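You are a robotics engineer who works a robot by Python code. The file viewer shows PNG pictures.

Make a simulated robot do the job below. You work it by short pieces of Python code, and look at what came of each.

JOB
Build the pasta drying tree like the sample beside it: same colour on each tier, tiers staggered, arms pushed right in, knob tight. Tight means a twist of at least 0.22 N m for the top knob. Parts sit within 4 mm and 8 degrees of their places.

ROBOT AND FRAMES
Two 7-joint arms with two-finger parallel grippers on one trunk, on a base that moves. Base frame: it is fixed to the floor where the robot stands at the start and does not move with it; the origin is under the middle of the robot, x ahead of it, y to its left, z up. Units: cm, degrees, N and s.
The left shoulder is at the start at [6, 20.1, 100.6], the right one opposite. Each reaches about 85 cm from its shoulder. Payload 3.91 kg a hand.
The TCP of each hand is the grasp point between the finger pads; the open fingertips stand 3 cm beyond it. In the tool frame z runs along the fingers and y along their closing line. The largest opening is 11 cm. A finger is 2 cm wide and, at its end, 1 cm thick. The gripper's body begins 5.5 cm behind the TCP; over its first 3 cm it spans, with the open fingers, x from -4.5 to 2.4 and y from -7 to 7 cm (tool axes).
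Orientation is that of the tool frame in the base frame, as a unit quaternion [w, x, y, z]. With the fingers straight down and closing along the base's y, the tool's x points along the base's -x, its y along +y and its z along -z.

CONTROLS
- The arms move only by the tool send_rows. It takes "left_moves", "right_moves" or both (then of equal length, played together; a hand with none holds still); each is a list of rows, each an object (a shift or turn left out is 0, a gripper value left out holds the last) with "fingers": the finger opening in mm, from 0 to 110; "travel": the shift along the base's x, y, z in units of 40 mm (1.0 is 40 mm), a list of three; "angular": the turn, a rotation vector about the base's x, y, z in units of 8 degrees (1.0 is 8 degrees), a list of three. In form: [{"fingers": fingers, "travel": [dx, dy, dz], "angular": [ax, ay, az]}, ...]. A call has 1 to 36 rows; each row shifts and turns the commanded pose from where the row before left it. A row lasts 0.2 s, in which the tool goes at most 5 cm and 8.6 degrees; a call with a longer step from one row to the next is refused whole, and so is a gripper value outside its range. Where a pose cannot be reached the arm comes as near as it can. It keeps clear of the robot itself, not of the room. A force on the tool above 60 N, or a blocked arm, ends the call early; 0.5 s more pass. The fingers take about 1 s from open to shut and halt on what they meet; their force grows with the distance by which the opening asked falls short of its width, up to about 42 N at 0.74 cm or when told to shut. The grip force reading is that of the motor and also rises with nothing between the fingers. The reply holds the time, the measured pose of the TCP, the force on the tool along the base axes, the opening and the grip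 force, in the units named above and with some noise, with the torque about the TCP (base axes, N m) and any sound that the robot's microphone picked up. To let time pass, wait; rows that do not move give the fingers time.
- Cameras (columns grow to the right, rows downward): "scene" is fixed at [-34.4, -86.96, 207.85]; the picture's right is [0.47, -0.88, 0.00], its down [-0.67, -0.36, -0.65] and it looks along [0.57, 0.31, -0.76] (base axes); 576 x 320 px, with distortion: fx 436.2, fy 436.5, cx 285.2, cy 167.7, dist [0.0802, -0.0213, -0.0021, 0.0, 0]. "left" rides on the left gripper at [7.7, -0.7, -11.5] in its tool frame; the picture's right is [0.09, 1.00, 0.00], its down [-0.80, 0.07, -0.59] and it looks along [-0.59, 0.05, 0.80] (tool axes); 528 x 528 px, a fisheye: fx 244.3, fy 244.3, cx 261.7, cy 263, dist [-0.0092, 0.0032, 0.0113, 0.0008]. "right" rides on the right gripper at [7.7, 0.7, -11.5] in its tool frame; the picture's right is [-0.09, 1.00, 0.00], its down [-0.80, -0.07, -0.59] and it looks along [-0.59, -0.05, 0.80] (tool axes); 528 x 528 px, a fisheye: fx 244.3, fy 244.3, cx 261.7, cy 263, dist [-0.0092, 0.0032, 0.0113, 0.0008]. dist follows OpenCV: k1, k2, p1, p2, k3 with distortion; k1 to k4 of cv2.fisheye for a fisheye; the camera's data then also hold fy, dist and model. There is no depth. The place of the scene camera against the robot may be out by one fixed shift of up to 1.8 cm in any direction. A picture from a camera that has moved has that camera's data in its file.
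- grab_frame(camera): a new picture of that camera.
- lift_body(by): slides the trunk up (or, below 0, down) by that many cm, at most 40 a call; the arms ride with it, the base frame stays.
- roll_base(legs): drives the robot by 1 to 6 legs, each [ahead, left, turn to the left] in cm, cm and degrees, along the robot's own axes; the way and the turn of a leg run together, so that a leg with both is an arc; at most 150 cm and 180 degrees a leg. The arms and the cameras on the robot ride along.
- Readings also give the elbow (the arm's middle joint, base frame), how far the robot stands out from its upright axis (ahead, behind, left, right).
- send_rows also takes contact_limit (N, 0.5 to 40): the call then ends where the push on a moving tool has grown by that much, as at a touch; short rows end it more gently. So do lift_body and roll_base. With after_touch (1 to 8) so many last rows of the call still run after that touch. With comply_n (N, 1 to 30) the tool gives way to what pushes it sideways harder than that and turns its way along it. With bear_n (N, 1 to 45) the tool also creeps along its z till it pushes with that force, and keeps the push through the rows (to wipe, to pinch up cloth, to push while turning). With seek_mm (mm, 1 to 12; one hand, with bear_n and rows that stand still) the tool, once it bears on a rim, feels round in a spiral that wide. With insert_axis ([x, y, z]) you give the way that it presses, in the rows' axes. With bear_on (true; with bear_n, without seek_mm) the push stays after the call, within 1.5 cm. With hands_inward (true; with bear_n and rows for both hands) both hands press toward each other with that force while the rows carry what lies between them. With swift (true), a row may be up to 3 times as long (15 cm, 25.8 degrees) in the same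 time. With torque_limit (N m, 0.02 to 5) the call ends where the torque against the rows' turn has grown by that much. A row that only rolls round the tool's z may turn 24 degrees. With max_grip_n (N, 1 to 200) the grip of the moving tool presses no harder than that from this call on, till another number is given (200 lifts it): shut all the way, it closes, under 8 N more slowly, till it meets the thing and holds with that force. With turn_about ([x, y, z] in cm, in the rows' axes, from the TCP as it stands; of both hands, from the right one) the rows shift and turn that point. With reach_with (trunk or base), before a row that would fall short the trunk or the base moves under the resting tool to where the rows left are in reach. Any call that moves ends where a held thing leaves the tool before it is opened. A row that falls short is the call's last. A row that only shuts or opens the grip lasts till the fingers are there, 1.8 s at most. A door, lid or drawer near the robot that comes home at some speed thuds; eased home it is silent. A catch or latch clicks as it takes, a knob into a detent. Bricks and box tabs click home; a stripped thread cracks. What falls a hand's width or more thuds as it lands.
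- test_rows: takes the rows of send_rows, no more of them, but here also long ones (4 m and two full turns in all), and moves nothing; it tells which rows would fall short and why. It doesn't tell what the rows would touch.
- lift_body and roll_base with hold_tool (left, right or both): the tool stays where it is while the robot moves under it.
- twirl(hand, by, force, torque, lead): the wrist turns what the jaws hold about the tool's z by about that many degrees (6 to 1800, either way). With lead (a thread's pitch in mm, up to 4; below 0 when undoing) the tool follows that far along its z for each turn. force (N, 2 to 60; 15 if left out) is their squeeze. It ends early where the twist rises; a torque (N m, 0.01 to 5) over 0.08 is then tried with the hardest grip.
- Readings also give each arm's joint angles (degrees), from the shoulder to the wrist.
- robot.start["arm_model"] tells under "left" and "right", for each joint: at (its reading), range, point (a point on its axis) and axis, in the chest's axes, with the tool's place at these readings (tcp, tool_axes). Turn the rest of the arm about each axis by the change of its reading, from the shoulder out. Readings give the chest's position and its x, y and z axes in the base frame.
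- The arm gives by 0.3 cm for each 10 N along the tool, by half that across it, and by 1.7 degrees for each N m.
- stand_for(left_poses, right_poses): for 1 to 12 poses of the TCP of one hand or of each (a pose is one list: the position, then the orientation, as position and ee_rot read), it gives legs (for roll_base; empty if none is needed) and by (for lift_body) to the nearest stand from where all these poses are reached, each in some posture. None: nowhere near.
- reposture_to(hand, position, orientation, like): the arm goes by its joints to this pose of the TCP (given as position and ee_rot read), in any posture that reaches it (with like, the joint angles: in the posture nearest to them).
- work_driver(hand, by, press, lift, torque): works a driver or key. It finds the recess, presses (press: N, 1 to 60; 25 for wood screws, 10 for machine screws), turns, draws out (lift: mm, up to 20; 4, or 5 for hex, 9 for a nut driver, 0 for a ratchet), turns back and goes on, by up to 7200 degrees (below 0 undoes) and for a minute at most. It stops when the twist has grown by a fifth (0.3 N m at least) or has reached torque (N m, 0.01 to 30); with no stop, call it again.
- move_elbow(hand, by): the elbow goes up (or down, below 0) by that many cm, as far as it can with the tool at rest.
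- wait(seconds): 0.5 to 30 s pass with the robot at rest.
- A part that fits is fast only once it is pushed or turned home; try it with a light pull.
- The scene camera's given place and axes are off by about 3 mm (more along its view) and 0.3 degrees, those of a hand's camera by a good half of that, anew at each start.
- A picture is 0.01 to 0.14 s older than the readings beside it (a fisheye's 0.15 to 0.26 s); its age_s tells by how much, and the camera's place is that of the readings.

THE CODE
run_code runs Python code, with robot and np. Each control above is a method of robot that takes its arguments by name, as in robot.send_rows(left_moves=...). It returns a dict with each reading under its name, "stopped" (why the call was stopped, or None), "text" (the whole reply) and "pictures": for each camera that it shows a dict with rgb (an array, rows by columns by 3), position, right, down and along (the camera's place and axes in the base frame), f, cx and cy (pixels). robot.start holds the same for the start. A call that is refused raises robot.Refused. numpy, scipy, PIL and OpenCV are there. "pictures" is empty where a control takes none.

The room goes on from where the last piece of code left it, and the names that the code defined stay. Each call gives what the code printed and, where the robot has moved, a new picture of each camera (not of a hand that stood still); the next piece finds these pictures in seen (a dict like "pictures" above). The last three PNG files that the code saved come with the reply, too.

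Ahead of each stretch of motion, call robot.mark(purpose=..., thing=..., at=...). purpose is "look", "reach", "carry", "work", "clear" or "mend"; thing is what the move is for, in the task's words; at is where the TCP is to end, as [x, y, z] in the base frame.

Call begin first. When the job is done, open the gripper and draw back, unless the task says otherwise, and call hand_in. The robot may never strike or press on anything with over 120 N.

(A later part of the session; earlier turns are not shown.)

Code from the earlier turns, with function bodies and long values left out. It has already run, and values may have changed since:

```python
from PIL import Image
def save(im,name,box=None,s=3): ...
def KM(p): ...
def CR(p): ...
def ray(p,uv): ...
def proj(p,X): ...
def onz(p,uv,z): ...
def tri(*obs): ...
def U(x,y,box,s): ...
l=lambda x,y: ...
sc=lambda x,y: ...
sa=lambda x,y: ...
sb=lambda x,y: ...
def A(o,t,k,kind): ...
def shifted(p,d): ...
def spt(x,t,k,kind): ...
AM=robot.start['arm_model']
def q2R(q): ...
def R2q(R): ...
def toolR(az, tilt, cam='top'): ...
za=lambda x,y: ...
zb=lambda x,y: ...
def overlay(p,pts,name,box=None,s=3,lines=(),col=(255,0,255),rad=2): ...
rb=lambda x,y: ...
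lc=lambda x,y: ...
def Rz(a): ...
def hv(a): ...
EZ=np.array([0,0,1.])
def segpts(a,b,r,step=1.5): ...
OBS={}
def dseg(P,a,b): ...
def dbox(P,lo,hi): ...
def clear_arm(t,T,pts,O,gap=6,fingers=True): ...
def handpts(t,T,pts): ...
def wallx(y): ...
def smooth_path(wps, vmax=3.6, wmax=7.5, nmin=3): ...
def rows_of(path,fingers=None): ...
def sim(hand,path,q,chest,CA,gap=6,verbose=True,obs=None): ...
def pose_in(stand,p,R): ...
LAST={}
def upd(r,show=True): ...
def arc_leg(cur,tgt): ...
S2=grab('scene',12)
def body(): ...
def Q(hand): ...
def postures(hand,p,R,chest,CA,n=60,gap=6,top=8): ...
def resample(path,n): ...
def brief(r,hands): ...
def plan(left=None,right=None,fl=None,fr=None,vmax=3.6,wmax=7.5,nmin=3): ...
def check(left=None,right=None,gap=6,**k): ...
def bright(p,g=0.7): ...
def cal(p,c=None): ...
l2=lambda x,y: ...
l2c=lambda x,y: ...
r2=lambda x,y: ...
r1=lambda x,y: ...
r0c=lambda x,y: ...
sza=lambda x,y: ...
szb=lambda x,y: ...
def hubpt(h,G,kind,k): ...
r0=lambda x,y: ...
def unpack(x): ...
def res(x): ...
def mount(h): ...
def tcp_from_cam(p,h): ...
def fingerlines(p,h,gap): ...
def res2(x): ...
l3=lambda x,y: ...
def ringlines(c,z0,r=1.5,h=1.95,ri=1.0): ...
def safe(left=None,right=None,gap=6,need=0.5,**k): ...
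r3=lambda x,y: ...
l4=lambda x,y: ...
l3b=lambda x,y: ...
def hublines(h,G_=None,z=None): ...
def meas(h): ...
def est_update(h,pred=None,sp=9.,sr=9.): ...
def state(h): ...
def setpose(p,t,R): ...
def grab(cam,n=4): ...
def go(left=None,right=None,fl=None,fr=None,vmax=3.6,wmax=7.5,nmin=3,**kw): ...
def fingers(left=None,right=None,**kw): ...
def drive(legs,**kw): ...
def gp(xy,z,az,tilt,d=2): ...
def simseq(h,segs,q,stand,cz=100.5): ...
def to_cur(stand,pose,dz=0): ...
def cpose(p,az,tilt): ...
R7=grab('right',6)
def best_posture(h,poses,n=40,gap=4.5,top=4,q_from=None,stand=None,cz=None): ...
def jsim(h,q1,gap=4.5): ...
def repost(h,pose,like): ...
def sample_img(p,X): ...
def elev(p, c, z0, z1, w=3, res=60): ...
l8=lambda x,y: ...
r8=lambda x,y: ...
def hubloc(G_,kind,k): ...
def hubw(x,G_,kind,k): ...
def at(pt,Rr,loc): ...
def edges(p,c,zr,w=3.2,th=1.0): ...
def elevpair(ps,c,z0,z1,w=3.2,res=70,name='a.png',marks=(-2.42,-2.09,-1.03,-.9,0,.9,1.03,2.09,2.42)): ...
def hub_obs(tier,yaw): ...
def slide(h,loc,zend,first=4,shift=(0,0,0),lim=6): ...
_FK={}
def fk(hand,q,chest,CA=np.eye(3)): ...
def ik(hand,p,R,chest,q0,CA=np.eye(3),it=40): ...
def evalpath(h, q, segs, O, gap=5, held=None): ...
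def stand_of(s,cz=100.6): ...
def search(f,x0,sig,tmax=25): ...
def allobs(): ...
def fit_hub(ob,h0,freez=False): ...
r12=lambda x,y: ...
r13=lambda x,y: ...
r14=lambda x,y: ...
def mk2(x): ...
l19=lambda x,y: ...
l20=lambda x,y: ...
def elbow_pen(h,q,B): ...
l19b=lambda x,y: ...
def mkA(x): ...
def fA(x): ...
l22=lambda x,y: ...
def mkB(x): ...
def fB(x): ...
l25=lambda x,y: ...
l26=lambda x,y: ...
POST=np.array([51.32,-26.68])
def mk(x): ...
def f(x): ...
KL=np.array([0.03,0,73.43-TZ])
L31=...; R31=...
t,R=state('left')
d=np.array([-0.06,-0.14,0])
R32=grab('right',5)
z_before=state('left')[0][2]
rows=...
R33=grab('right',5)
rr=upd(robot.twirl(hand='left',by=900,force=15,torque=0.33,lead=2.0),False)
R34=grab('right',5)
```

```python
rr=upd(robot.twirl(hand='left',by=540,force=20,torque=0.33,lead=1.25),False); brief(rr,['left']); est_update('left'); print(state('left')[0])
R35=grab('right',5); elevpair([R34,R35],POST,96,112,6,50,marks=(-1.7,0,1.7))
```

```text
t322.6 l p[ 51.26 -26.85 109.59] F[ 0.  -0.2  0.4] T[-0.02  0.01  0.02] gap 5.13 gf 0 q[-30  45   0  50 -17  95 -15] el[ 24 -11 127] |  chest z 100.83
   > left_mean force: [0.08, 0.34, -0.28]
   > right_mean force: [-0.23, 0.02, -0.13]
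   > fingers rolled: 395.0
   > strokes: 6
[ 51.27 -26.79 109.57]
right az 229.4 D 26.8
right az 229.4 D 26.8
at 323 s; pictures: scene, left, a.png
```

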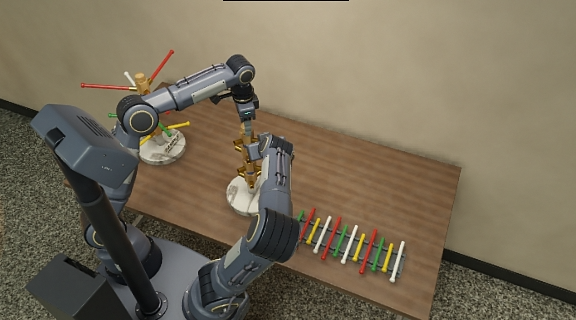

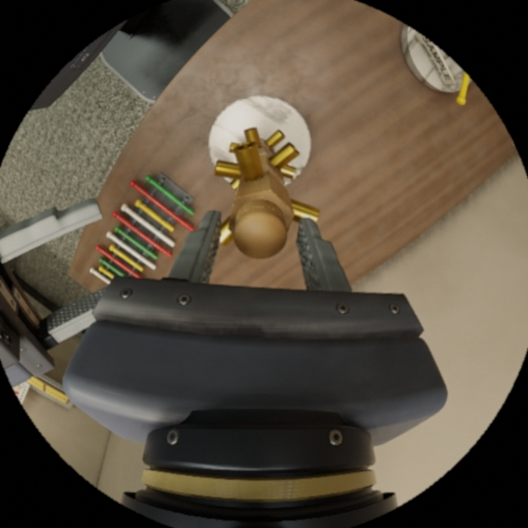

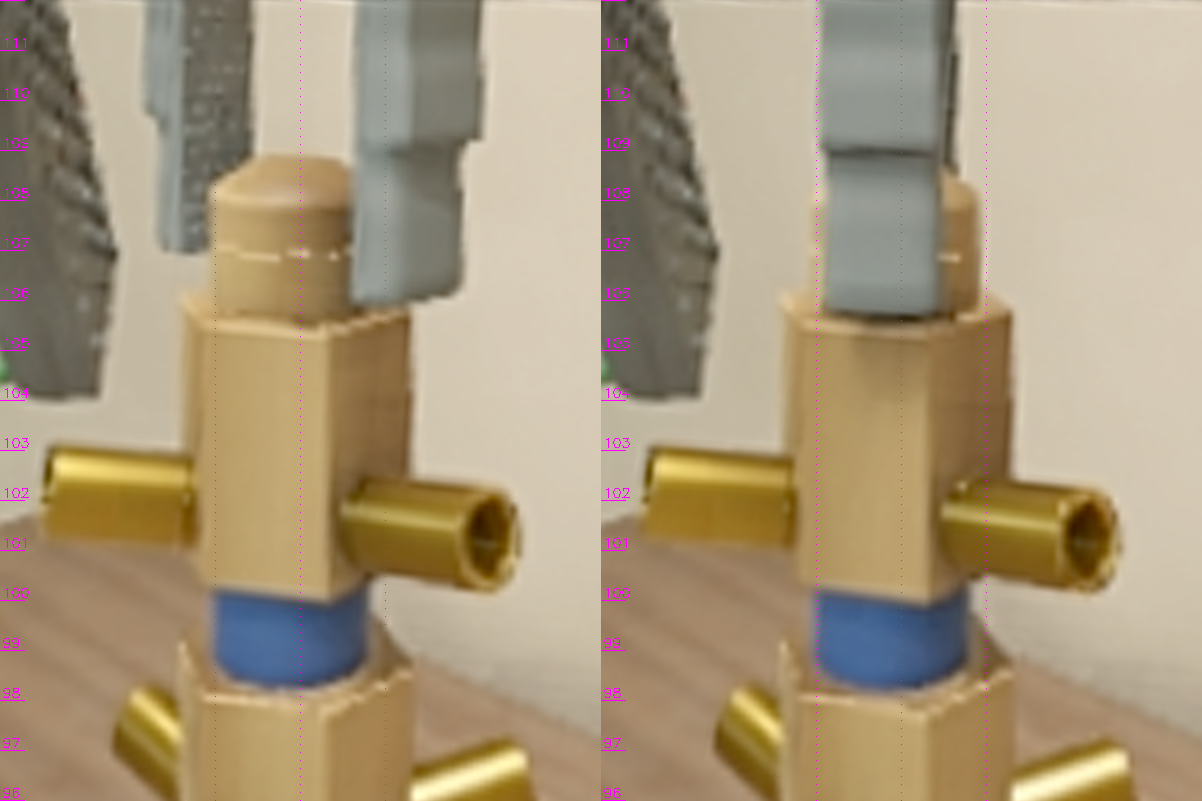

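```python
print(rr['text']); print(rr['stopped'])
```

```text
clock: 322.6
left_position: [51.26, -26.85, 109.59]
left_ee_rot: [0.003, 0.384, 0.923, 0.002]
left_wrist_force: [0.0, -0.2, 0.4]
left_mean force: [0.08, 0.34, -0.28]
left_ft_torque: [-0.02, 0.01, 0.02]
left_finger_gap: 5.13
left_gripper_force: 0.0
left_joint angles: [-30.5, 45.4, -0.4, 49.5, -17.3, 94.9, -15.0]
left_elbow: [24.16, -11.04, 127.41]
right_position: [43.64, -37.15, 110.16]
right_ee_rot: [0.372, -0.371, 0.834, 0.167]
right_wrist_force: [-0.4, 0.0, -0.5]
right_mean force: [-0.23, 0.02, -0.13]
right_ft_torque: [-0.01, 0.01, 0.0]
right_finger_gap: 6.2
right_gripper_force: 0.1
right_joint angles: [47.0, 7.5, 66.2, 109.1, 1.9, 33.4, -38.2]
right_elbow: [6.41, -62.47, 131.17]
trunk travel left (down, up): [-45.2, 13.8]
robot x, y, heading: [-2.77, -27.82, -0.1]
stands out: [59.6, 28.7, 29.6, 42.2]
chest position: [-2.58, -27.96, 100.83]
chest axes: [[1.0, -0.001, -0.0018], [0.001, 1.0, 0.0006], [0.0018, -0.0006, 1.0]]
stops so far: 1
fingers rolled: 395.0
strokes: 6
stopped: the twist at the wrist rose to the torque asked for
the twist at the wrist rose to the torque asked for
at 323 s; pictures: none, as the robot has not moved
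```

```python
sb2=lambda x,y:U(x,y,(275,195),10)
balls=[(146,434),(211,527),(335,472),(402,562),(484,627),(601,602),(682,668),(800,642),(863,767),(985,742),(1093,750),(1173,850)]
tips=[(277,155),(391,133),(439,233),(549,213),(648,220),(714,301),(815,303),(887,388),(1005,343),(1081,428),(1167,485),(1281,466)]
COL='GRYWRGWYRGYW'
Sc=cal(S2)
for i in range(12):
    b=onz(Sc,sb2(*balls[i]),71.3); tp=onz(Sc,sb2(*tips[i]),71.3); print(i,COL[i],b[:2],tp[:2],round(np.linalg.norm(tp-b),1),round(np.degrees(np.arctan2(*(tp-b)[1::-1])),1))
def topview(p,x0,x1,y0,y1,z,res=30):
    xs=np.arange(x1,x0,-1/res); ys=np.arange(y1,y0,-1/res)
    X=np.stack(np.broadcast_arrays(xs[:,None],ys[None,:],z),-1).astype(float)
    return sample_img(cal(p),X).copy()
ims=[topview(bright(p,.85),35,62,-92,-43,71.3,26) for p in(R7,L31)]
Image.fromarray(np.vstack(ims)).save('a.png')
```

```text
0 G [ 39.96 -49.31] [ 53.17 -48.06] 13.3 5.4
1 R [ 37.64 -53.12] [ 56.11 -51.47] 18.5 5.1
2 Y [ 41.72 -56.05] [ 52.81 -55.02] 11.1 5.3
3 W [ 39.54 -59.74] [ 55.55 -58.3 ] 16.1 5.1
4 R [ 38.55 -63.37] [ 57.   -61.71] 18.5 5.1
5 G [ 41.36 -66.59] [ 54.81 -65.29] 13.5 5.5
6 W [ 40.32 -70.09] [ 56.47 -68.61] 16.2 5.2
7 Y [ 43.17 -73.33] [ 54.27 -72.28] 11.1 5.4
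8 R [ 39.74 -76.98] [ 58.09 -75.39] 18.4 5.0
9 G [ 42.58 -80.31] [ 55.95 -79.04] 13.4 5.4
10 Y [ 44.02 -83.65] [ 55.14 -82.52] 11.2 5.8
11 W [ 41.78 -87.21] [ 57.79 -85.84] 16.1 4.9
at 323 s; pictures: a.png
```

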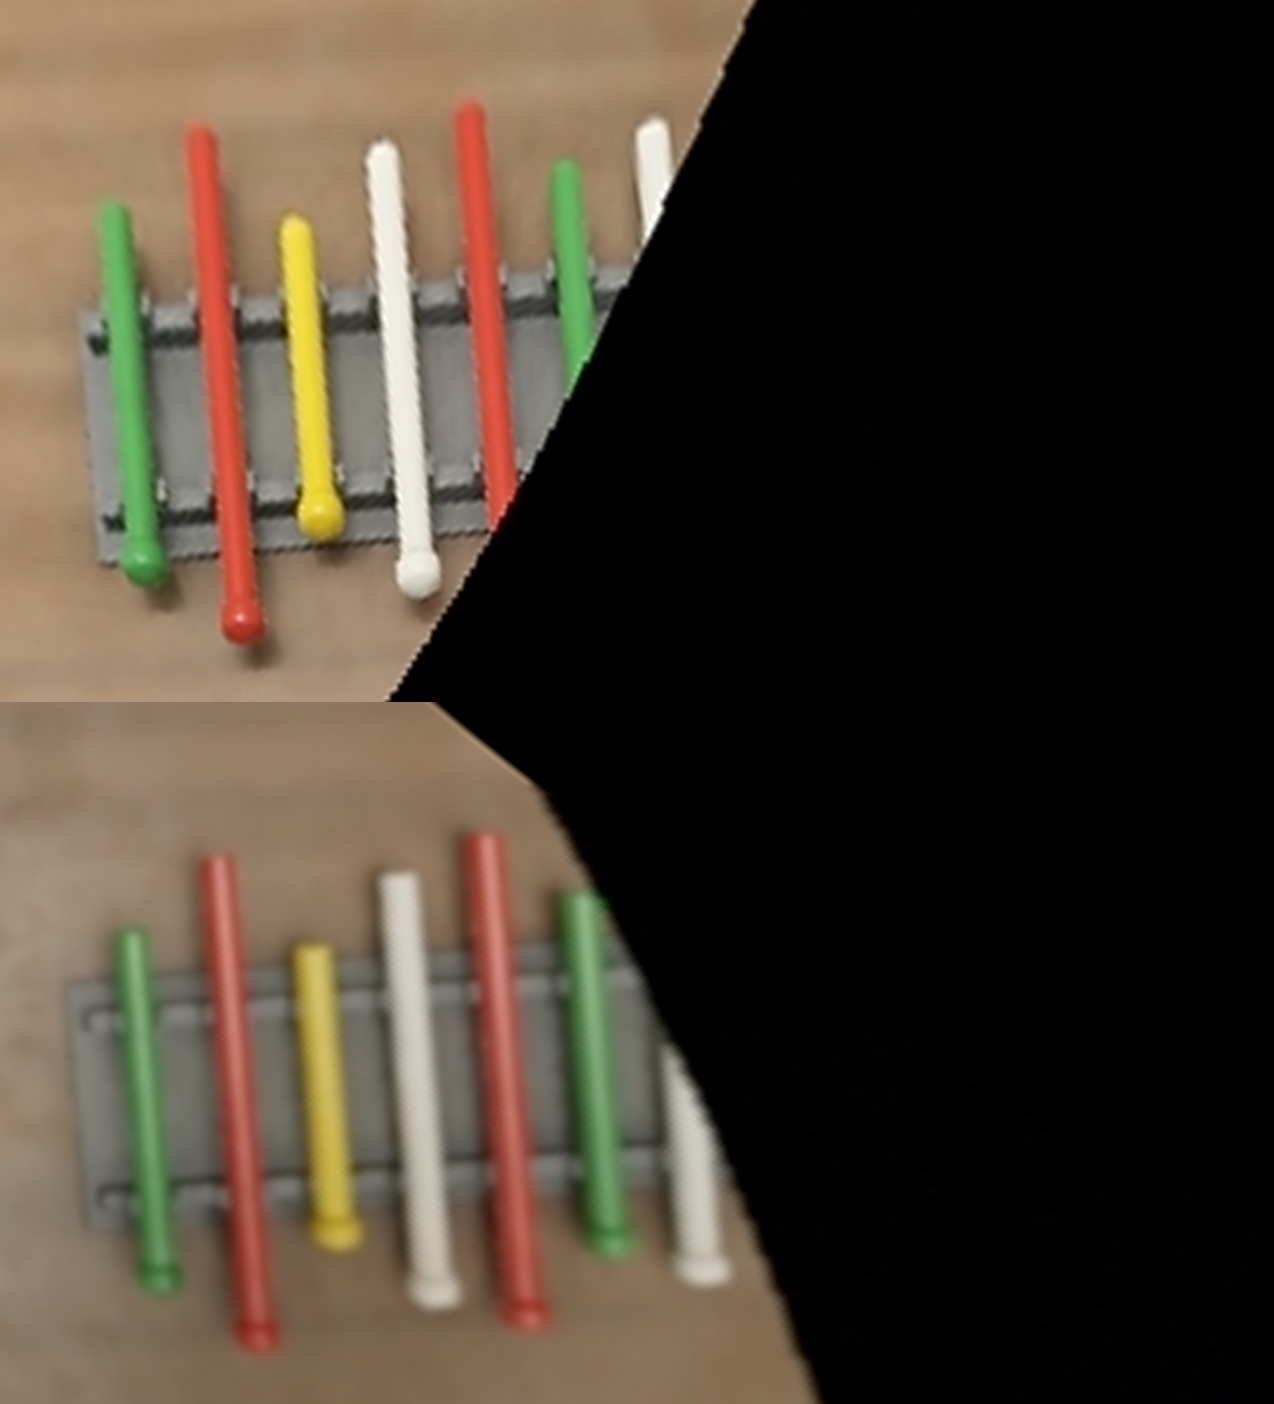

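```python
ZA=72.2; RH=5.3; LEN=dict(Y=11.5,G=14.0,W=16.5,R=19.0); TIER=dict(Y=0,G=1,W=2,R=3); OV=dict(Y=7.5,G=8.3,W=9.8,R=11.0)
TIP=np.array([onz(Sc,sb2(*tips[i]),ZA) for i in range(12)]); print(TIP[:,:2].T)
TH=40; DG=2.3
def pickpose(i,up=0,back=0):
    g=TIP[i]-hv(RH)*(OV[COL[i]]+back)+[0,0,up]; R=toolR(RH,TH,'under'); return (g-R[:,2]*DG,R)
def axis_out(W): return hv(W)*np.cos(np.radians(10))+EZ*np.sin(np.radians(10))
def inspose(c,s,W=274.2,up=0):
    # plain tip at distance s from the post axis along the socket axis
    g=np.r_[POST,80.6+7*TIER[c]]+axis_out(W)*(s+OV[c])+[0,0,up]; R=toolR(W-180,TH-10,'under'); return (g-R[:,2]*DG,R)
cur=tuple(LAST['robot x, y, heading']); q=Q('right')
for i in[0,1,2,3,5,4,7,6,9,8,10,11]:
    c=COL[i]; print(i,c)
    q=simseq('right',[('pick',[pickpose(i,7,1.5),pickpose(i)]),('ins',[pickpose(i,6),inspose(c,8),inspose(c,2.5)]),('off',[inspose(c,5,up=4)])],q,cur,100.83)
```

```text
[[ 52.59  55.51  52.23  54.96  56.39  54.22  55.87  53.68  57.48  55.36  54.55  57.18]
 [-48.32 -51.7  -55.24 -58.49 -61.88 -65.43 -68.74 -72.38 -75.47 -79.1  -82.55 -85.85]]
0 G
   pick 13 e0.0 mg (18, 4) jump 32 {'sample': (33.8, 'fing'), 'post': (9.5, 'fing'), 'hubs': (8.3, 'fing')} [-11  55 -26 127 -12 -41   2]
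   ins 18 e0.0 mg (22, 4) jump 26 {'sample': (39.4, 'body'), 'post': (8.5, 'fing'), 'hubs': (4.7, 'fing')} [ 31  61  65  78 -46  71 -61]
   off 4 e0.0 mg (38, 6) jump 2 {'sample': (39.4, 'body'), 'post': (8.5, 'fing'), 'hubs': (4.7, 'fing')} [ 32  58  68  75 -43  77 -63]
1 R
   pick 16 e0.0 mg (21, 4) jump 39 {'sample': (41.3, 'body'), 'post': (10.9, 'fing'), 'hubs': (7.8, 'body')} [ -6  53 -29 126 -20 -40   5]
   ins 18 e0.0 mg (22, 6) jump 41 {'sample': (40.2, 'fing'), 'post': (11.1, 'fing'), 'hubs': (7.2, 'fing')} [ 27  53  74  64 -41  90 -60]
   off 4 e0.0 mg (17, 6) jump 3 {'sample': (40.2, 'fing'), 'post': (11.1, 'fing'), 'hubs': (7.2, 'fing')} [ 25  50  75  56 -40  98 -63]
2 Y
   pick 16 e0.0 mg (17, 6) jump 48 {'sample': (42.7, 'fing'), 'post': (13.7, 'fing'), 'hubs': (10.8, 'fing')} [  2  50 -26 124 -26 -38   3]
   ins 18 e0.0 mg (13, 5) jump 31 {'sample': (40.4, 'body'), 'post': (7.8, 'fing'), 'hubs': (5.3, 'body')} [ -11   52  -18   80 -151  -55   68]
   off 4 e0.0 mg (11, 5) jump 2 {'sample': (40.4, 'body'), 'post': (7.8, 'fing'), 'hubs': (5.3, 'body')} [ -11   47  -19   79 -153  -62   69]
3 W
   pick 16 e0.0 mg (11, 5) jump 25 {'sample': (41.5, 'body'), 'post': (10.1, 'fing'), 'hubs': (6.4, 'fing')} [ 11  47 -22 121 -33 -34   2]
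   ins 18 e0.0 mg (3, 5) jump 41 {'sample': (40.0, 'fing'), 'post': (10.0, 'fing'), 'hubs': (7.5, 'body')} [ -12   39  -14   73 -160  -72   81]
   off 4 e0.0 mg (3, 5) jump 3 {'sample': (40.0, 'fing'), 'post': (10.0, 'fing'), 'hubs': (7.5, 'body')} [ -11   36  -14   67 -161  -80   82]
5 G
   pick 16 e0.0 mg (3, 5) jump 24 {'sample': (41.7, 'fing'), 'post': (12.4, 'fing'), 'hubs': (8.4, 'fing')} [ 28  44 -13 112 -49 -26   7]
   ins 18 e0.0 mg (4, 5) jump 25 {'sample': (39.4, 'body'), 'post': (8.5, 'fing'), 'hubs': (4.7, 'fing')} [ -10   44  -12   78 -159  -62   77]
   off 4 e0.0 mg (3, 5) jump 3 {'sample': (39.4, 'body'), 'post': (8.5, 'fing'), 'hubs': (4.7, 'fing')} [  -9   40  -13   75 -161  -69   78]
4 R
   pick 16 e0.0 mg (3, 5) jump 30 {'sample': (41.3, 'body'), 'post': (10.9, 'fing'), 'hubs': (7.8, 'body')} [ 23  45 -15 117 -39 -29   0]
   ins 18 e0.0 mg (21, 6) jump 43 {'sample': (40.2, 'fing'), 'post': (11.1, 'fing'), 'hubs': (7.2, 'fing')} [ 28  55  78  64 -44  92 -59]
   off 4 e0.0 mg (16, 6) jump 3 {'sample': (40.2, 'fing'), 'post': (11.1, 'fing'), 'hubs': (7.2, 'fing')} [ 26  52  79  56 -43  99 -61]
7 Y
   pick 16 e0.0 mg (16, 6) jump 15 {'sample': (42.7, 'fing'), 'post': (13.7, 'fing'), 'hubs': (11.0, 'fing')} [ 60  45  20 103 -65  -8   4]
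   ins 18 e0.0 mg (45, 6) jump 13 {'sample': (40.4, 'body'), 'post': (7.8, 'fing'), 'hubs': (5.3, 'body')} [ 34  71  67  80 -57  68 -59]
   off 4 e0.0 mg (42, 6) jump 2 {'sample': (40.4, 'body'), 'post': (7.8, 'fing'), 'hubs': (5.3, 'body')} [ 35  67  70  79 -53  73 -61]
6 W
   pick 16 e0.0 mg (39, 4) jump 26 {'sample': (41.5, 'body'), 'post': (10.1, 'fing'), 'hubs': (6.4, 'fing')} [ 44  43   3 108 -55 -18   3]
   ins 18 e0.0 mg (30, 6) jump 28 {'sample': (40.0, 'fing'), 'post': (10.0, 'fing'), 'hubs': (7.5, 'body')} [ 32  60  76  73 -48  83 -58]
   off 4 e0.0 mg (25, 6) jump 2 {'sample': (40.0, 'fing'), 'post': (10.0, 'fing'), 'hubs': (7.5, 'body')} [ 31  57  78  67 -46  90 -60]
9 G
   pick 17 e0.0 mg (25, 6) jump 7 {'sample': (41.7, 'fing'), 'post': (12.4, 'fing'), 'hubs': (8.4, 'fing')} [ 84  60  54  91 -67  18 -16]
   ins 18 e0.0 mg (38, 6) jump 6 {'sample': (39.4, 'body'), 'post': (8.5, 'fing'), 'hubs': (4.7, 'fing')} [ 33  66  72  78 -53  75 -58]
   off 4 e0.0 mg (34, 6) jump 2 {'sample': (39.4, 'body'), 'post': (8.5, 'fing'), 'hubs': (4.7, 'fing')} [ 34  62  75  75 -49  81 -60]
8 R
   pick 16 e0.0 mg (34, 6) jump 7 {'sample': (41.3, 'body'), 'post': (10.9, 'fing'), 'hubs': (7.8, 'body')} [ 78  54  45  97 -74   9  -1]
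   ins 18 e0.0 mg (20, 6) jump 7 {'sample': (40.2, 'fing'), 'post': (11.1, 'fing'), 'hubs': (7.2, 'fing')} [ 28  56  79  64 -45  92 -58]
   off 4 e0.0 mg (15, 6) jump 3 {'sample': (40.2, 'fing'), 'post': (11.1, 'fing'), 'hubs': (7.2, 'fing')} [ 26  53  80  56 -44 100 -61]
10 Y
   pick 18 e0.0 mg (15, 6) jump 8 {'sample': (42.7, 'fing'), 'post': (13.7, 'fing'), 'hubs': (11.0, 'fing')} [ 87  65  61  84 -63  25 -25]
   ins 18 e0.0 mg (41, 1) jump 6 {'sample': (40.4, 'body'), 'post': (7.8, 'fing'), 'hubs': (5.3, 'body')} [ 34  72  68  80 -58  68 -58]
   off 4 e0.0 mg (41, 6) jump 2 {'sample': (40.4, 'body'), 'post': (7.8, 'fing'), 'hubs': (5.3, 'body')} [ 36  68  71  79 -54  74 -60]
11 W
   pick 18 e0.0 mg (39, 1) jump 6 {'sample': (41.5, 'body'), 'post': (10.1, 'fing'), 'hubs': (6.4, 'fing')} [ 87  69  65  76 -60  31 -34]
   ins 19 e0.0 mg (29, 6) jump 6 {'sample': (40.0, 'fing'), 'post': (10.0, 'fing'), 'hubs': (7.5, 'body')} [ 32  60  77  73 -49  83 -58]
   off 4 e0.0 mg (25, 6) jump 2 {'sample': (40.0, 'fing'), 'post': (10.0, 'fing'), 'hubs': (7.5, 'body')} [ 31  57  79  67 -46  90 -60]
at 323 s; pictures: none, as the robot has not moved
```

```python
ORDER=[0,1,2,3,5,4,7,6,9,8,10,11]
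def cyc(stand,cz,W=274.2,q0=None):
    Bx=stand_of(stand,cz); q,e=ik('right',*pickpose(0,7,1.5),Bx[0],q0 if q0 is not None else [0,70,0,120,0,-50,0],Bx[1],100); out=[]
    for i in ORDER:
        c=COL[i]; cst,inf=evalpath('right',q,[([pickpose(i,7,1.5),pickpose(i)],Bx,False),([pickpose(i,6),inspose(c,8,W),inspose(c,2.5,W)],Bx,False),([inspose(c,5,W,up=4)],Bx,False)],None)
        if inf is None: out.append('X'); break
        q=inf['q'].astype(float); out.append((inf['mg'],inf['jump']))
    print(stand,cz,W,out,q)
for stand,cz in(((-2.8,-27.8,0),113),((-2.8,-27.8,0),107),((2,-22,0),113),((0,-20,0),101),((3,-27,0),113)):
    cyc(stand,cz)
```

```text
(-2.8, -27.8, 0) 113 274.2 [(28, 24), (29, 39), (23, 39), (10, 32), (11, 24), (15, 34), (33, 18), (28, 28), (40, 6), (30, 11), (32, 7), (33, 6)] [ 38.  66.  74.  77. -53.  77. -62.]
(-2.8, -27.8, 0) 107 274.2 [(22, 18), (24, 31), (16, 39), (6, 38), (7, 25), (9, 37), (26, 17), (33, 27), (34, 7), (23, 9), (25, 7), (32, 6)] [ 35.  61.  76.  73. -49.  83. -61.]
(2, -22, 0) 113 274.2 [(18, 20), (3, 29), (4, 28), (4, 28), (5, 16), (2, 32), (3, 9), (5, 11), (6, 5), (2, 7), (3, 5), (9, 5)] [  -6.   37.  -23.   87. -155.  -65.   61.]
(0, -20, 0) 101 274.2 [(17, 33), (13, 37), (15, 41), (22, 27), (24, 16), (12, 29), (14, 8), (22, 7), (23, 7), (12, 7), (13, 8), (22, 6)] [ 44.  54.  84.  71. -44.  93. -66.]
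(3, -27, 0) 113 274.2 [(19, 27), (4, 35), (5, 38), (7, 28), (8, 21), (2, 31), (3, 12), (5, 17), (6, 6), (2, 10), (2, 6), (9, 6)] [ -11.   36.  -21.   92. -155.  -60.   66.]
at 323 s; pictures: none, as the robot has not moved
```

```python
def trip_via(i,c,W,fz,faz,fxy):
    a=pickpose(i,6); b=inspose(c,8,W); p=a[0]+(b[0]-a[0])*[fxy,fxy,fz]
    return (p,toolR(RH+(W-180-RH)*faz,TH-10*faz,'under'))
def cyc(stand,cz,W,v,q0):
    Bx=stand_of(stand,cz); q,e=ik('right',*pickpose(0,7,1.5),Bx[0],q0,Bx[1],100); out=[]; prev=None
    for i in ORDER:
        c=COL[i]; pv=[trip_via(i,prev,W,*v)] if prev else []
        cst,inf=evalpath('right',q,[(pv+[pickpose(i,7,1.5),pickpose(i)],Bx,False),([pickpose(i,6),trip_via(i,c,W,*v),inspose(c,8,W),inspose(c,2.5,W)],Bx,False),([inspose(c,5,W,up=4)],Bx,False)],None)
        if inf is None: out.append('X'); break
        q=inf['q'].astype(float); out.append((inf['mg'],inf['jump'])); prev=c
    print(stand,cz,W,v,out,q)
for stand,cz,W,v in(((-2.8,-27.8,0),100.8,274.2,(0.1,0.6,0.4)),((-2.8,-27.8,0),110,274.2,(0.1,0.6,0.4)),((-2.8,-27.8,0),100.8,274.2,(0.7,0.0,0.3)),((-2.8,-27.8,0),100.8,274.2,(0.5,0.05,0.1)),((-2.8,-27.8,0),100.8,244.2,(0.5,0.05,0.1)),((-2.8,-27.8,0),100.8,214.2,(0.5,0.3,0.5)),((-2.8,-27.8,0),110,244.2,(0.1,0.8,0.4))):
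    cyc(stand,cz,W,v,[0,60,0,120,0,-40,0])
```

```text
(-2.8, -27.8, 0) 100.8 274.2 (0.1, 0.6, 0.4) [(19, 15), (18, 20), (20, 23), (26, 28), (28, 25), (2, 28), (2, 12), (2, 21), (2, 5), (2, 8), (2, 5), (4, 4)] [ -12.   36.  -16.   67. -160.  -80.   81.]
(-2.8, -27.8, 0) 110 274.2 (0.1, 0.6, 0.4) [(25, 22), (27, 29), (29, 27), (32, 26), (38, 23), (16, 35), (29, 14), (5, 28), (5, 6), (2, 11), (2, 5), (5, 4)] [  -8.   42.  -14.   75. -159.  -68.   74.]
(-2.8, -27.8, 0) 100.8 274.2 (0.7, 0.0, 0.3) [(19, 12), (21, 14), (22, 15), (26, 12), (33, 10), (25, 12), (27, 10), (36, 13), (38, 8), (25, 10), (27, 9), (37, 6)] [  3.  36.   9.  67.   5.  78. -90.]
(-2.8, -27.8, 0) 100.8 274.2 (0.5, 0.05, 0.1) [(19, 13), (21, 15), (23, 10), (27, 13), (34, 7), (20, 11), (22, 7), (31, 6), (33, 7), (20, 6), (22, 8), (31, 6)] [ 28.  50.  65.  67. -34.  84. -66.]
(-2.8, -27.8, 0) 100.8 244.2 (0.5, 0.05, 0.1) [(19, 12), (21, 12), (22, 9), (27, 9), (34, 6), (29, 7), (37, 6), (35, 7), (40, 6), (40, 6), (39, 6), (41, 6)] [ 13.  16.  25. 100.  -2.  52. -55.]
(-2.8, -27.8, 0) 100.8 214.2 (0.5, 0.3, 0.5) [(17, 9), (9, 27), (15, 27), (18, 21), (19, 29), (19, 35), 'X'] [-88.   1. -59. 109. -16.  51.  -1.]
(-2.8, -27.8, 0) 110 244.2 (0.1, 0.8, 0.4) [(25, 16), (27, 27), (29, 23), (32, 26), (40, 18), (16, 33), (43, 12), (40, 21), (40, 7), (42, 9), (41, 6), (38, 6)] [ 48.  46.  74. 107. -54.  52. -20.]
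at 323 s; pictures: none, as the robot has not moved
```

```python
W0=244.2; POST=np.array([51.3,-26.74]); OBS['post']=segpts([*POST,70],[*POST,107],1.7)
tl,Rl=state('left'); print(np.degrees(np.arctan2(-Rl[1,0],-Rl[0,0])))
wl=[(np.r_[POST,109.7],toolR(40,0,'under')),(np.r_[POST,109.7],toolR(124.2,0,'under'))]
tr,Rr=state('right')
wr=[(np.array([39,-47,100.]),toolR(12,42,'under')),pickpose(0,7,1.5)]
if safe(wl,wr,gap=5.6,need=0.8):
    robot.mark(purpose='reach',thing='top hub and first green arm',at=pickpose(0)[0].round(1).tolist())
    rr=go(wl,wr,fl=60,fr=26)
    L36=grab('left',4); R36=grab('right',5)
    overlay(cal(bright(L36)),[],'a.png',(195,135,325,270),7,hublines([*POST,274.2],z=100.8))
    Image.fromarray(topview(bright(R36,.85),36,60,-62,-42,ZA,50)).save('b.png')
```

```text
-45.143812057118474
left 25 rows ikerr 0.0 margin 20 {'post': (1.1, 'fing', 0), 'hubs': (1.5, 'fing', 0)} q [-43.  49. -32.  48.   5.  95. 143.] el [ 22. -17. 128.]
right 25 rows ikerr 1.5 margin 2 {'post': (8.7, 'fing', 0), 'hubs': (8.8, 'fing', 0), 'table': (12.2, '', 25)} q [127. -82. 102. 134. -44. -62.  69.] el [ 24. -25. 114.]
t328.1 l p[ 51.16 -26.72 109.66] F[ 0.2 -0.1 -0.1] T[ 0.02 -0.01  0.03] gap 6.05 gf 0 q[-43  49 -32  48   5  95 144] el[ 22 -16 128] | r p[ 41.36 -49.41  80.89] F[ 0.6  0.5 -0.3] T[ 0.03 -0.01 -0.02] gap 2.58 gf 0 q[130 -78 105 135 -43 -60  64] el[ 24 -26 116] |  chest z 100.85
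   > left joints allow a turn about the tool's z of: [340.0, -30.0]
   > right joints allow a turn about the tool's z of: [100.0, -240.0]
   err left [-0.01  0.   -0.02] [0.16 0.27 0.15]
   err right [-0.06 -0.08 -0.08] [-0.01 -0.16  0.18]
at 328 s; pictures: scene, right, left, a.png, b.png
```

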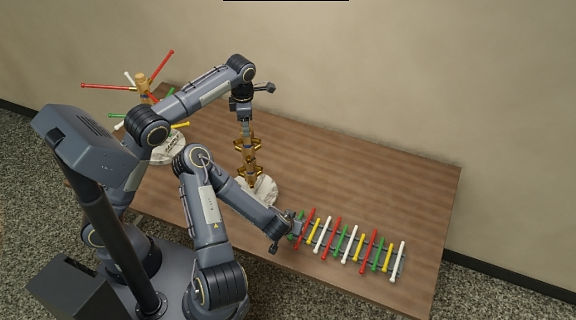

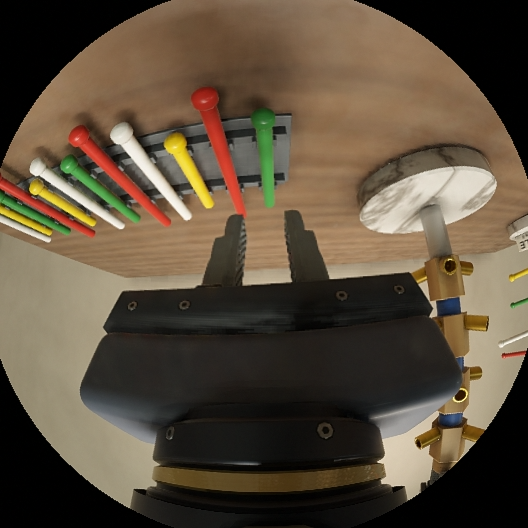

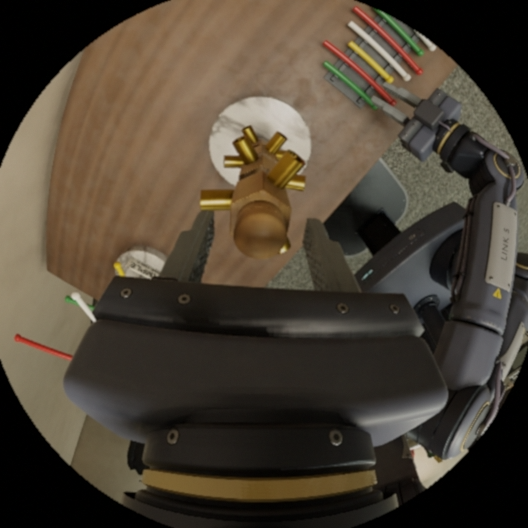

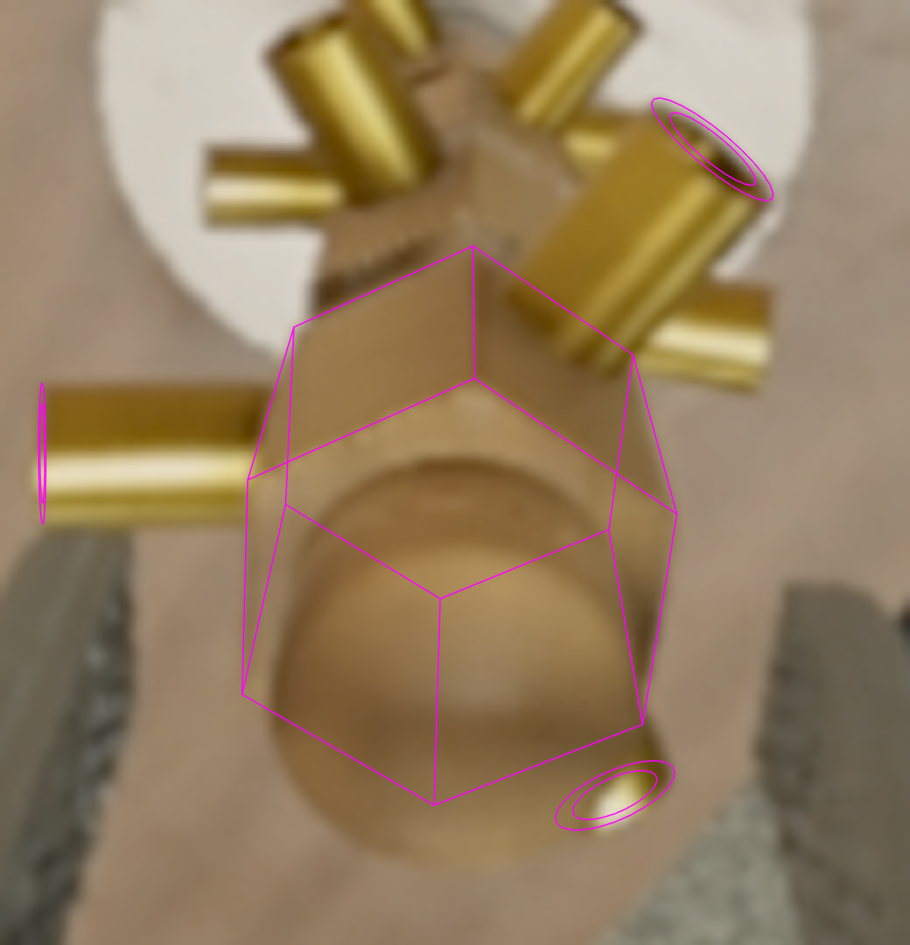

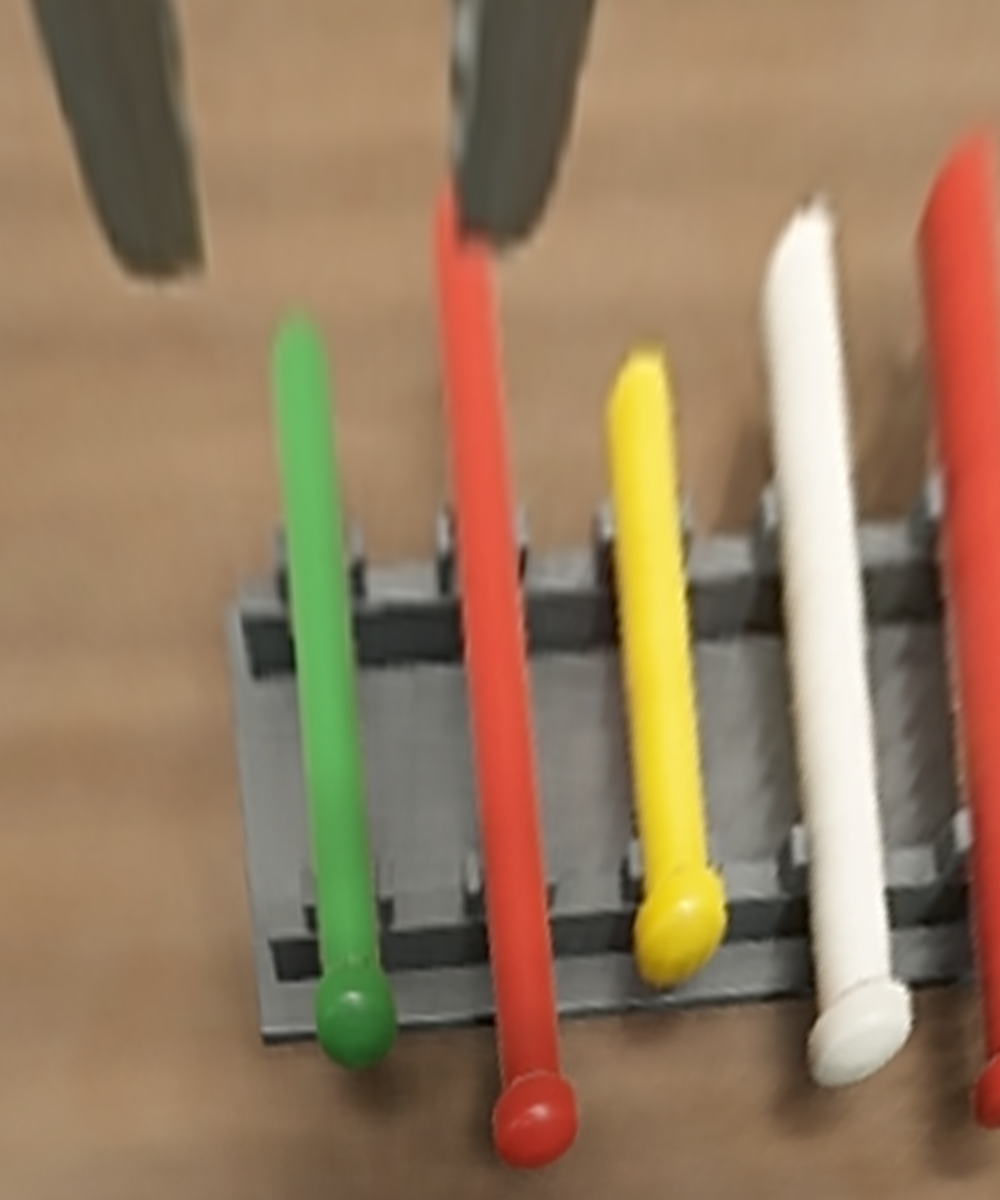

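```python
print(robot.test_rows(**plan(None,[pickpose(0)])[1])['text'])
q=simseq('right',[('pick',[pickpose(0)]),('ins',[pickpose(0,6),trip_via(0,'G',W0,.5,.05,.1),inspose('G',8,W0)])],Q('right'),cur,100.85)
B=body()
for tgt,nm in((inspose('G',9,W0),'ins'),(pickpose(0,7,1.5),'same'),((np.array([40,-52,100.]),toolR(8,38,'under')),'high')):
    q1,e=ik('right',*tgt,B[0],[5,40,10,110,0,0,-20] if nm=='ins' else [-5,35,-15,130,-10,-25,0],B[1],100); print(nm,q1.round(),e); jsim('right',q1,2.6)
```

```text
right hand would fall short: row 2, 3, 4 (row 2: joint 1, 2 at its end (1 is at the shoulder); short by 2.2 cm and 0.0 degrees; another posture of the arm reaches the last pose; with reach_with the robot looks for a place from which the rows are in reach)
   pick 5 e9.8 mg (0, 1) jump 5 {'sample': (29.4, 'up'), 'post': (9.9, 'fing'), 'hubs': (8.0, 'fing')} [127 -82 115 129 -30 -61  59]
   ins 13 e9.8 mg (2, 1) jump 9 {'sample': (29.4, 'up'), 'post': (9.9, 'fing'), 'hubs': (8.0, 'fing')} [126 -67  89 110 -98 -83  57]
ins [ 30.  25.  36. 111. -14.  36. -55.] 0.002695349837820429
{'sample': (30.6, 'up'), 'post': (12.9, 'body'), 'hubs': (10.5, 'body')}
[[41, -49, 81, 40], [47, -48, 95, 59], [49, -49, 106, 71], [48, -52, 113, 75], [47, -54, 113, 69], [47, -54, 109, 56], [47, -50, 101, 41], [43, -43, 93, 30]]
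same [-12.  38. -23. 134.  -6. -31.  -8.] 0.013889597173795102
{'sample': (30.6, 'up'), 'post': (14.0, 'body'), 'hubs': (11.7, 'body')}
[[41, -49, 81, 40], [47, -47, 101, 69], [44, -49, 115, 91], [42, -55, 120, 99], [43, -59, 115, 94], [46, -58, 104, 79], [45, -53, 91, 59], [41, -49, 81, 40]]
high [-34.  -4. -33. 127. -38.  22.  17.] 0.014912768327881546
{'sample': (30.6, 'up'), 'post': (13.0, 'body'), 'hubs': (10.9, 'body')}
[[41, -49, 81, 40], [46, -47, 99, 64], [44, -46, 115, 83], [39, -50, 123, 92], [38, -55, 123, 88], [39, -57, 117, 75], [41, -55, 108, 57], [40, -52, 100, 38]]
at 328 s; pictures: scene
```

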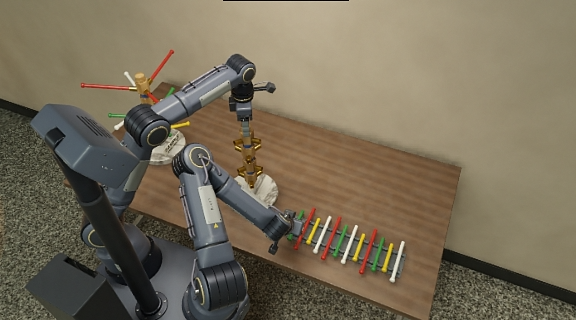

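```python
def evalend(h,w,B,extra=()):
    q=Q(h); rg=_FK[h][7]; path=smooth_path([state(h)]+w); emax=0;jump=0
    for pp,R in path[1:]:
        q2,e=ik(h,pp,R,B[0],q,B[1],15); jump=max(jump,np.abs(q2-q).max()); q=q2; emax=max(emax,e)
    return q,len(path)-1,emax,jump
def mk(x): return [(x[:3],toolR(x[3],x[4],'under')),(x[5:8],toolR(x[8],x[9],'under')),pickpose(0,7,1.5)]
def f(x):
    if x[1]>-45 or x[6]>-45 or min(x[2],x[7])<82: return 1e3,None
    q,n,e,j=evalend('right',mk(x),B); d=np.abs(q-[-12,38,-23,134,-6,-31,-8])
    return n*1.0+0.1*d.sum()+6*max(0,e-0.5)+0.5*max(0,j-20),dict(n=n,e=round(e,1),j=round(j),q=q.round())
best=[]
for x0 in([40,-50,105,5,40,42,-58,100,0,40],[36,-55,108,10,40,44,-50,105,10,40],[42,-58,100,5,45,36,-52,100,5,40],[34,-50,98,5,45,40,-60,95,5,45]):
    x=search(f,x0,[4,4,5,12,8,4,4,5,12,8],10); best.append((f(x)[0],x))
```

```text
661 tries cost 63.6 [ 37.  -52.   85.7  -9.3  40.   35.8 -50.9  86.7 -11.6  39.3] {'n': 7, 'e': np.float64(1.1), 'j': 6, 'q': array([127., -82., 102., 134., -44., -62.,  69.])}
819 tries cost 62.6 [ 37.8 -48.6  85.3  -2.5  41.6  36.8 -50.2  85.    1.2  43.4] {'n': 6, 'e': np.float64(1.1), 'j': 4, 'q': array([127., -82., 102., 134., -44., -62.,  69.])}
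1193 tries cost 60.7 [ 41.5 -48.1  82.8   6.4  39.1  42.5 -47.8  83.2   5.1  40.2] {'n': 4, 'e': np.float64(1.1), 'j': 3, 'q': array([127., -82., 102., 134., -44., -62.,  68.])}
447 tries cost 61.9 [ 29.7 -45.7  90.5 -32.4  31.4  32.3 -57.8  97.3 -13.2  46. ] {'n': 17, 'e': np.float64(0.4), 'j': 22, 'q': array([  33.,   39.,   28.,  135., -151.,   38.,  119.])}
at 328 s; pictures: none, as the robot has not moved
```

```python
import inspect
print(AM['right']['range']); print(Q('right'),Q('left'),body())
print({k:v for k,v in LAST.items() if 'right' in k})
S=grab('scene',3); save(S['rgb'],'s.png') if False else None
```

```text
[[-129.0, 129.0], [-84.0, 118.0], [-147.0, 147.0], [2.0, 152.0], [-164.0, 164.0], [-115.0, 115.0], [-172.0, 172.0]]
[129.5 -78.  104.6 134.7 -43.3 -59.7  64.5] [-43.4  48.6 -32.5  48.5   4.7  94.9 143.6] (array([ -2.44, -27.99, 100.85]), array([[ 1.,  0.,  0.],
       [-0.,  1., -0.],
       [-0.,  0.,  1.]]))
{'right_position': [41.36, -49.41, 80.89], 'right_ee_rot': [0.343, -0.045, 0.938, 0.016], 'right_wrist_force': [0.6, 0.5, -0.3], 'right_ft_torque': [0.03, -0.01, -0.02], 'right_finger_gap': 2.58, 'right_gripper_force': 0.0, 'right_joint angles': [129.5, -78.0, 104.6, 134.7, -43.3, -59.7, 64.5], 'right_elbow': [24.41, -25.97, 116.03], "right joints allow a turn about the tool's z of": [100.0, -240.0], 'right_mean force': [-0.23, 0.02, -0.13], 'stopped in row 19 (right hand)': "the force on the tool changed by as much as was asked; the commanded pose now lies on the row's line, as far along as the tool got"}
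at 328 s; pictures: none, as the robot has not moved
```

```python
S=grab('scene',4); save(S['rgb'],'s.png',s=2.5)
Rr=grab('right',2); save(Rr['rgb'],'r.png',s=1.6)
Ll=grab('left',2); save(Ll['rgb'],'l.png',s=1.6)
```

```text
at 328 s; pictures: s.png, r.png, l.png
```

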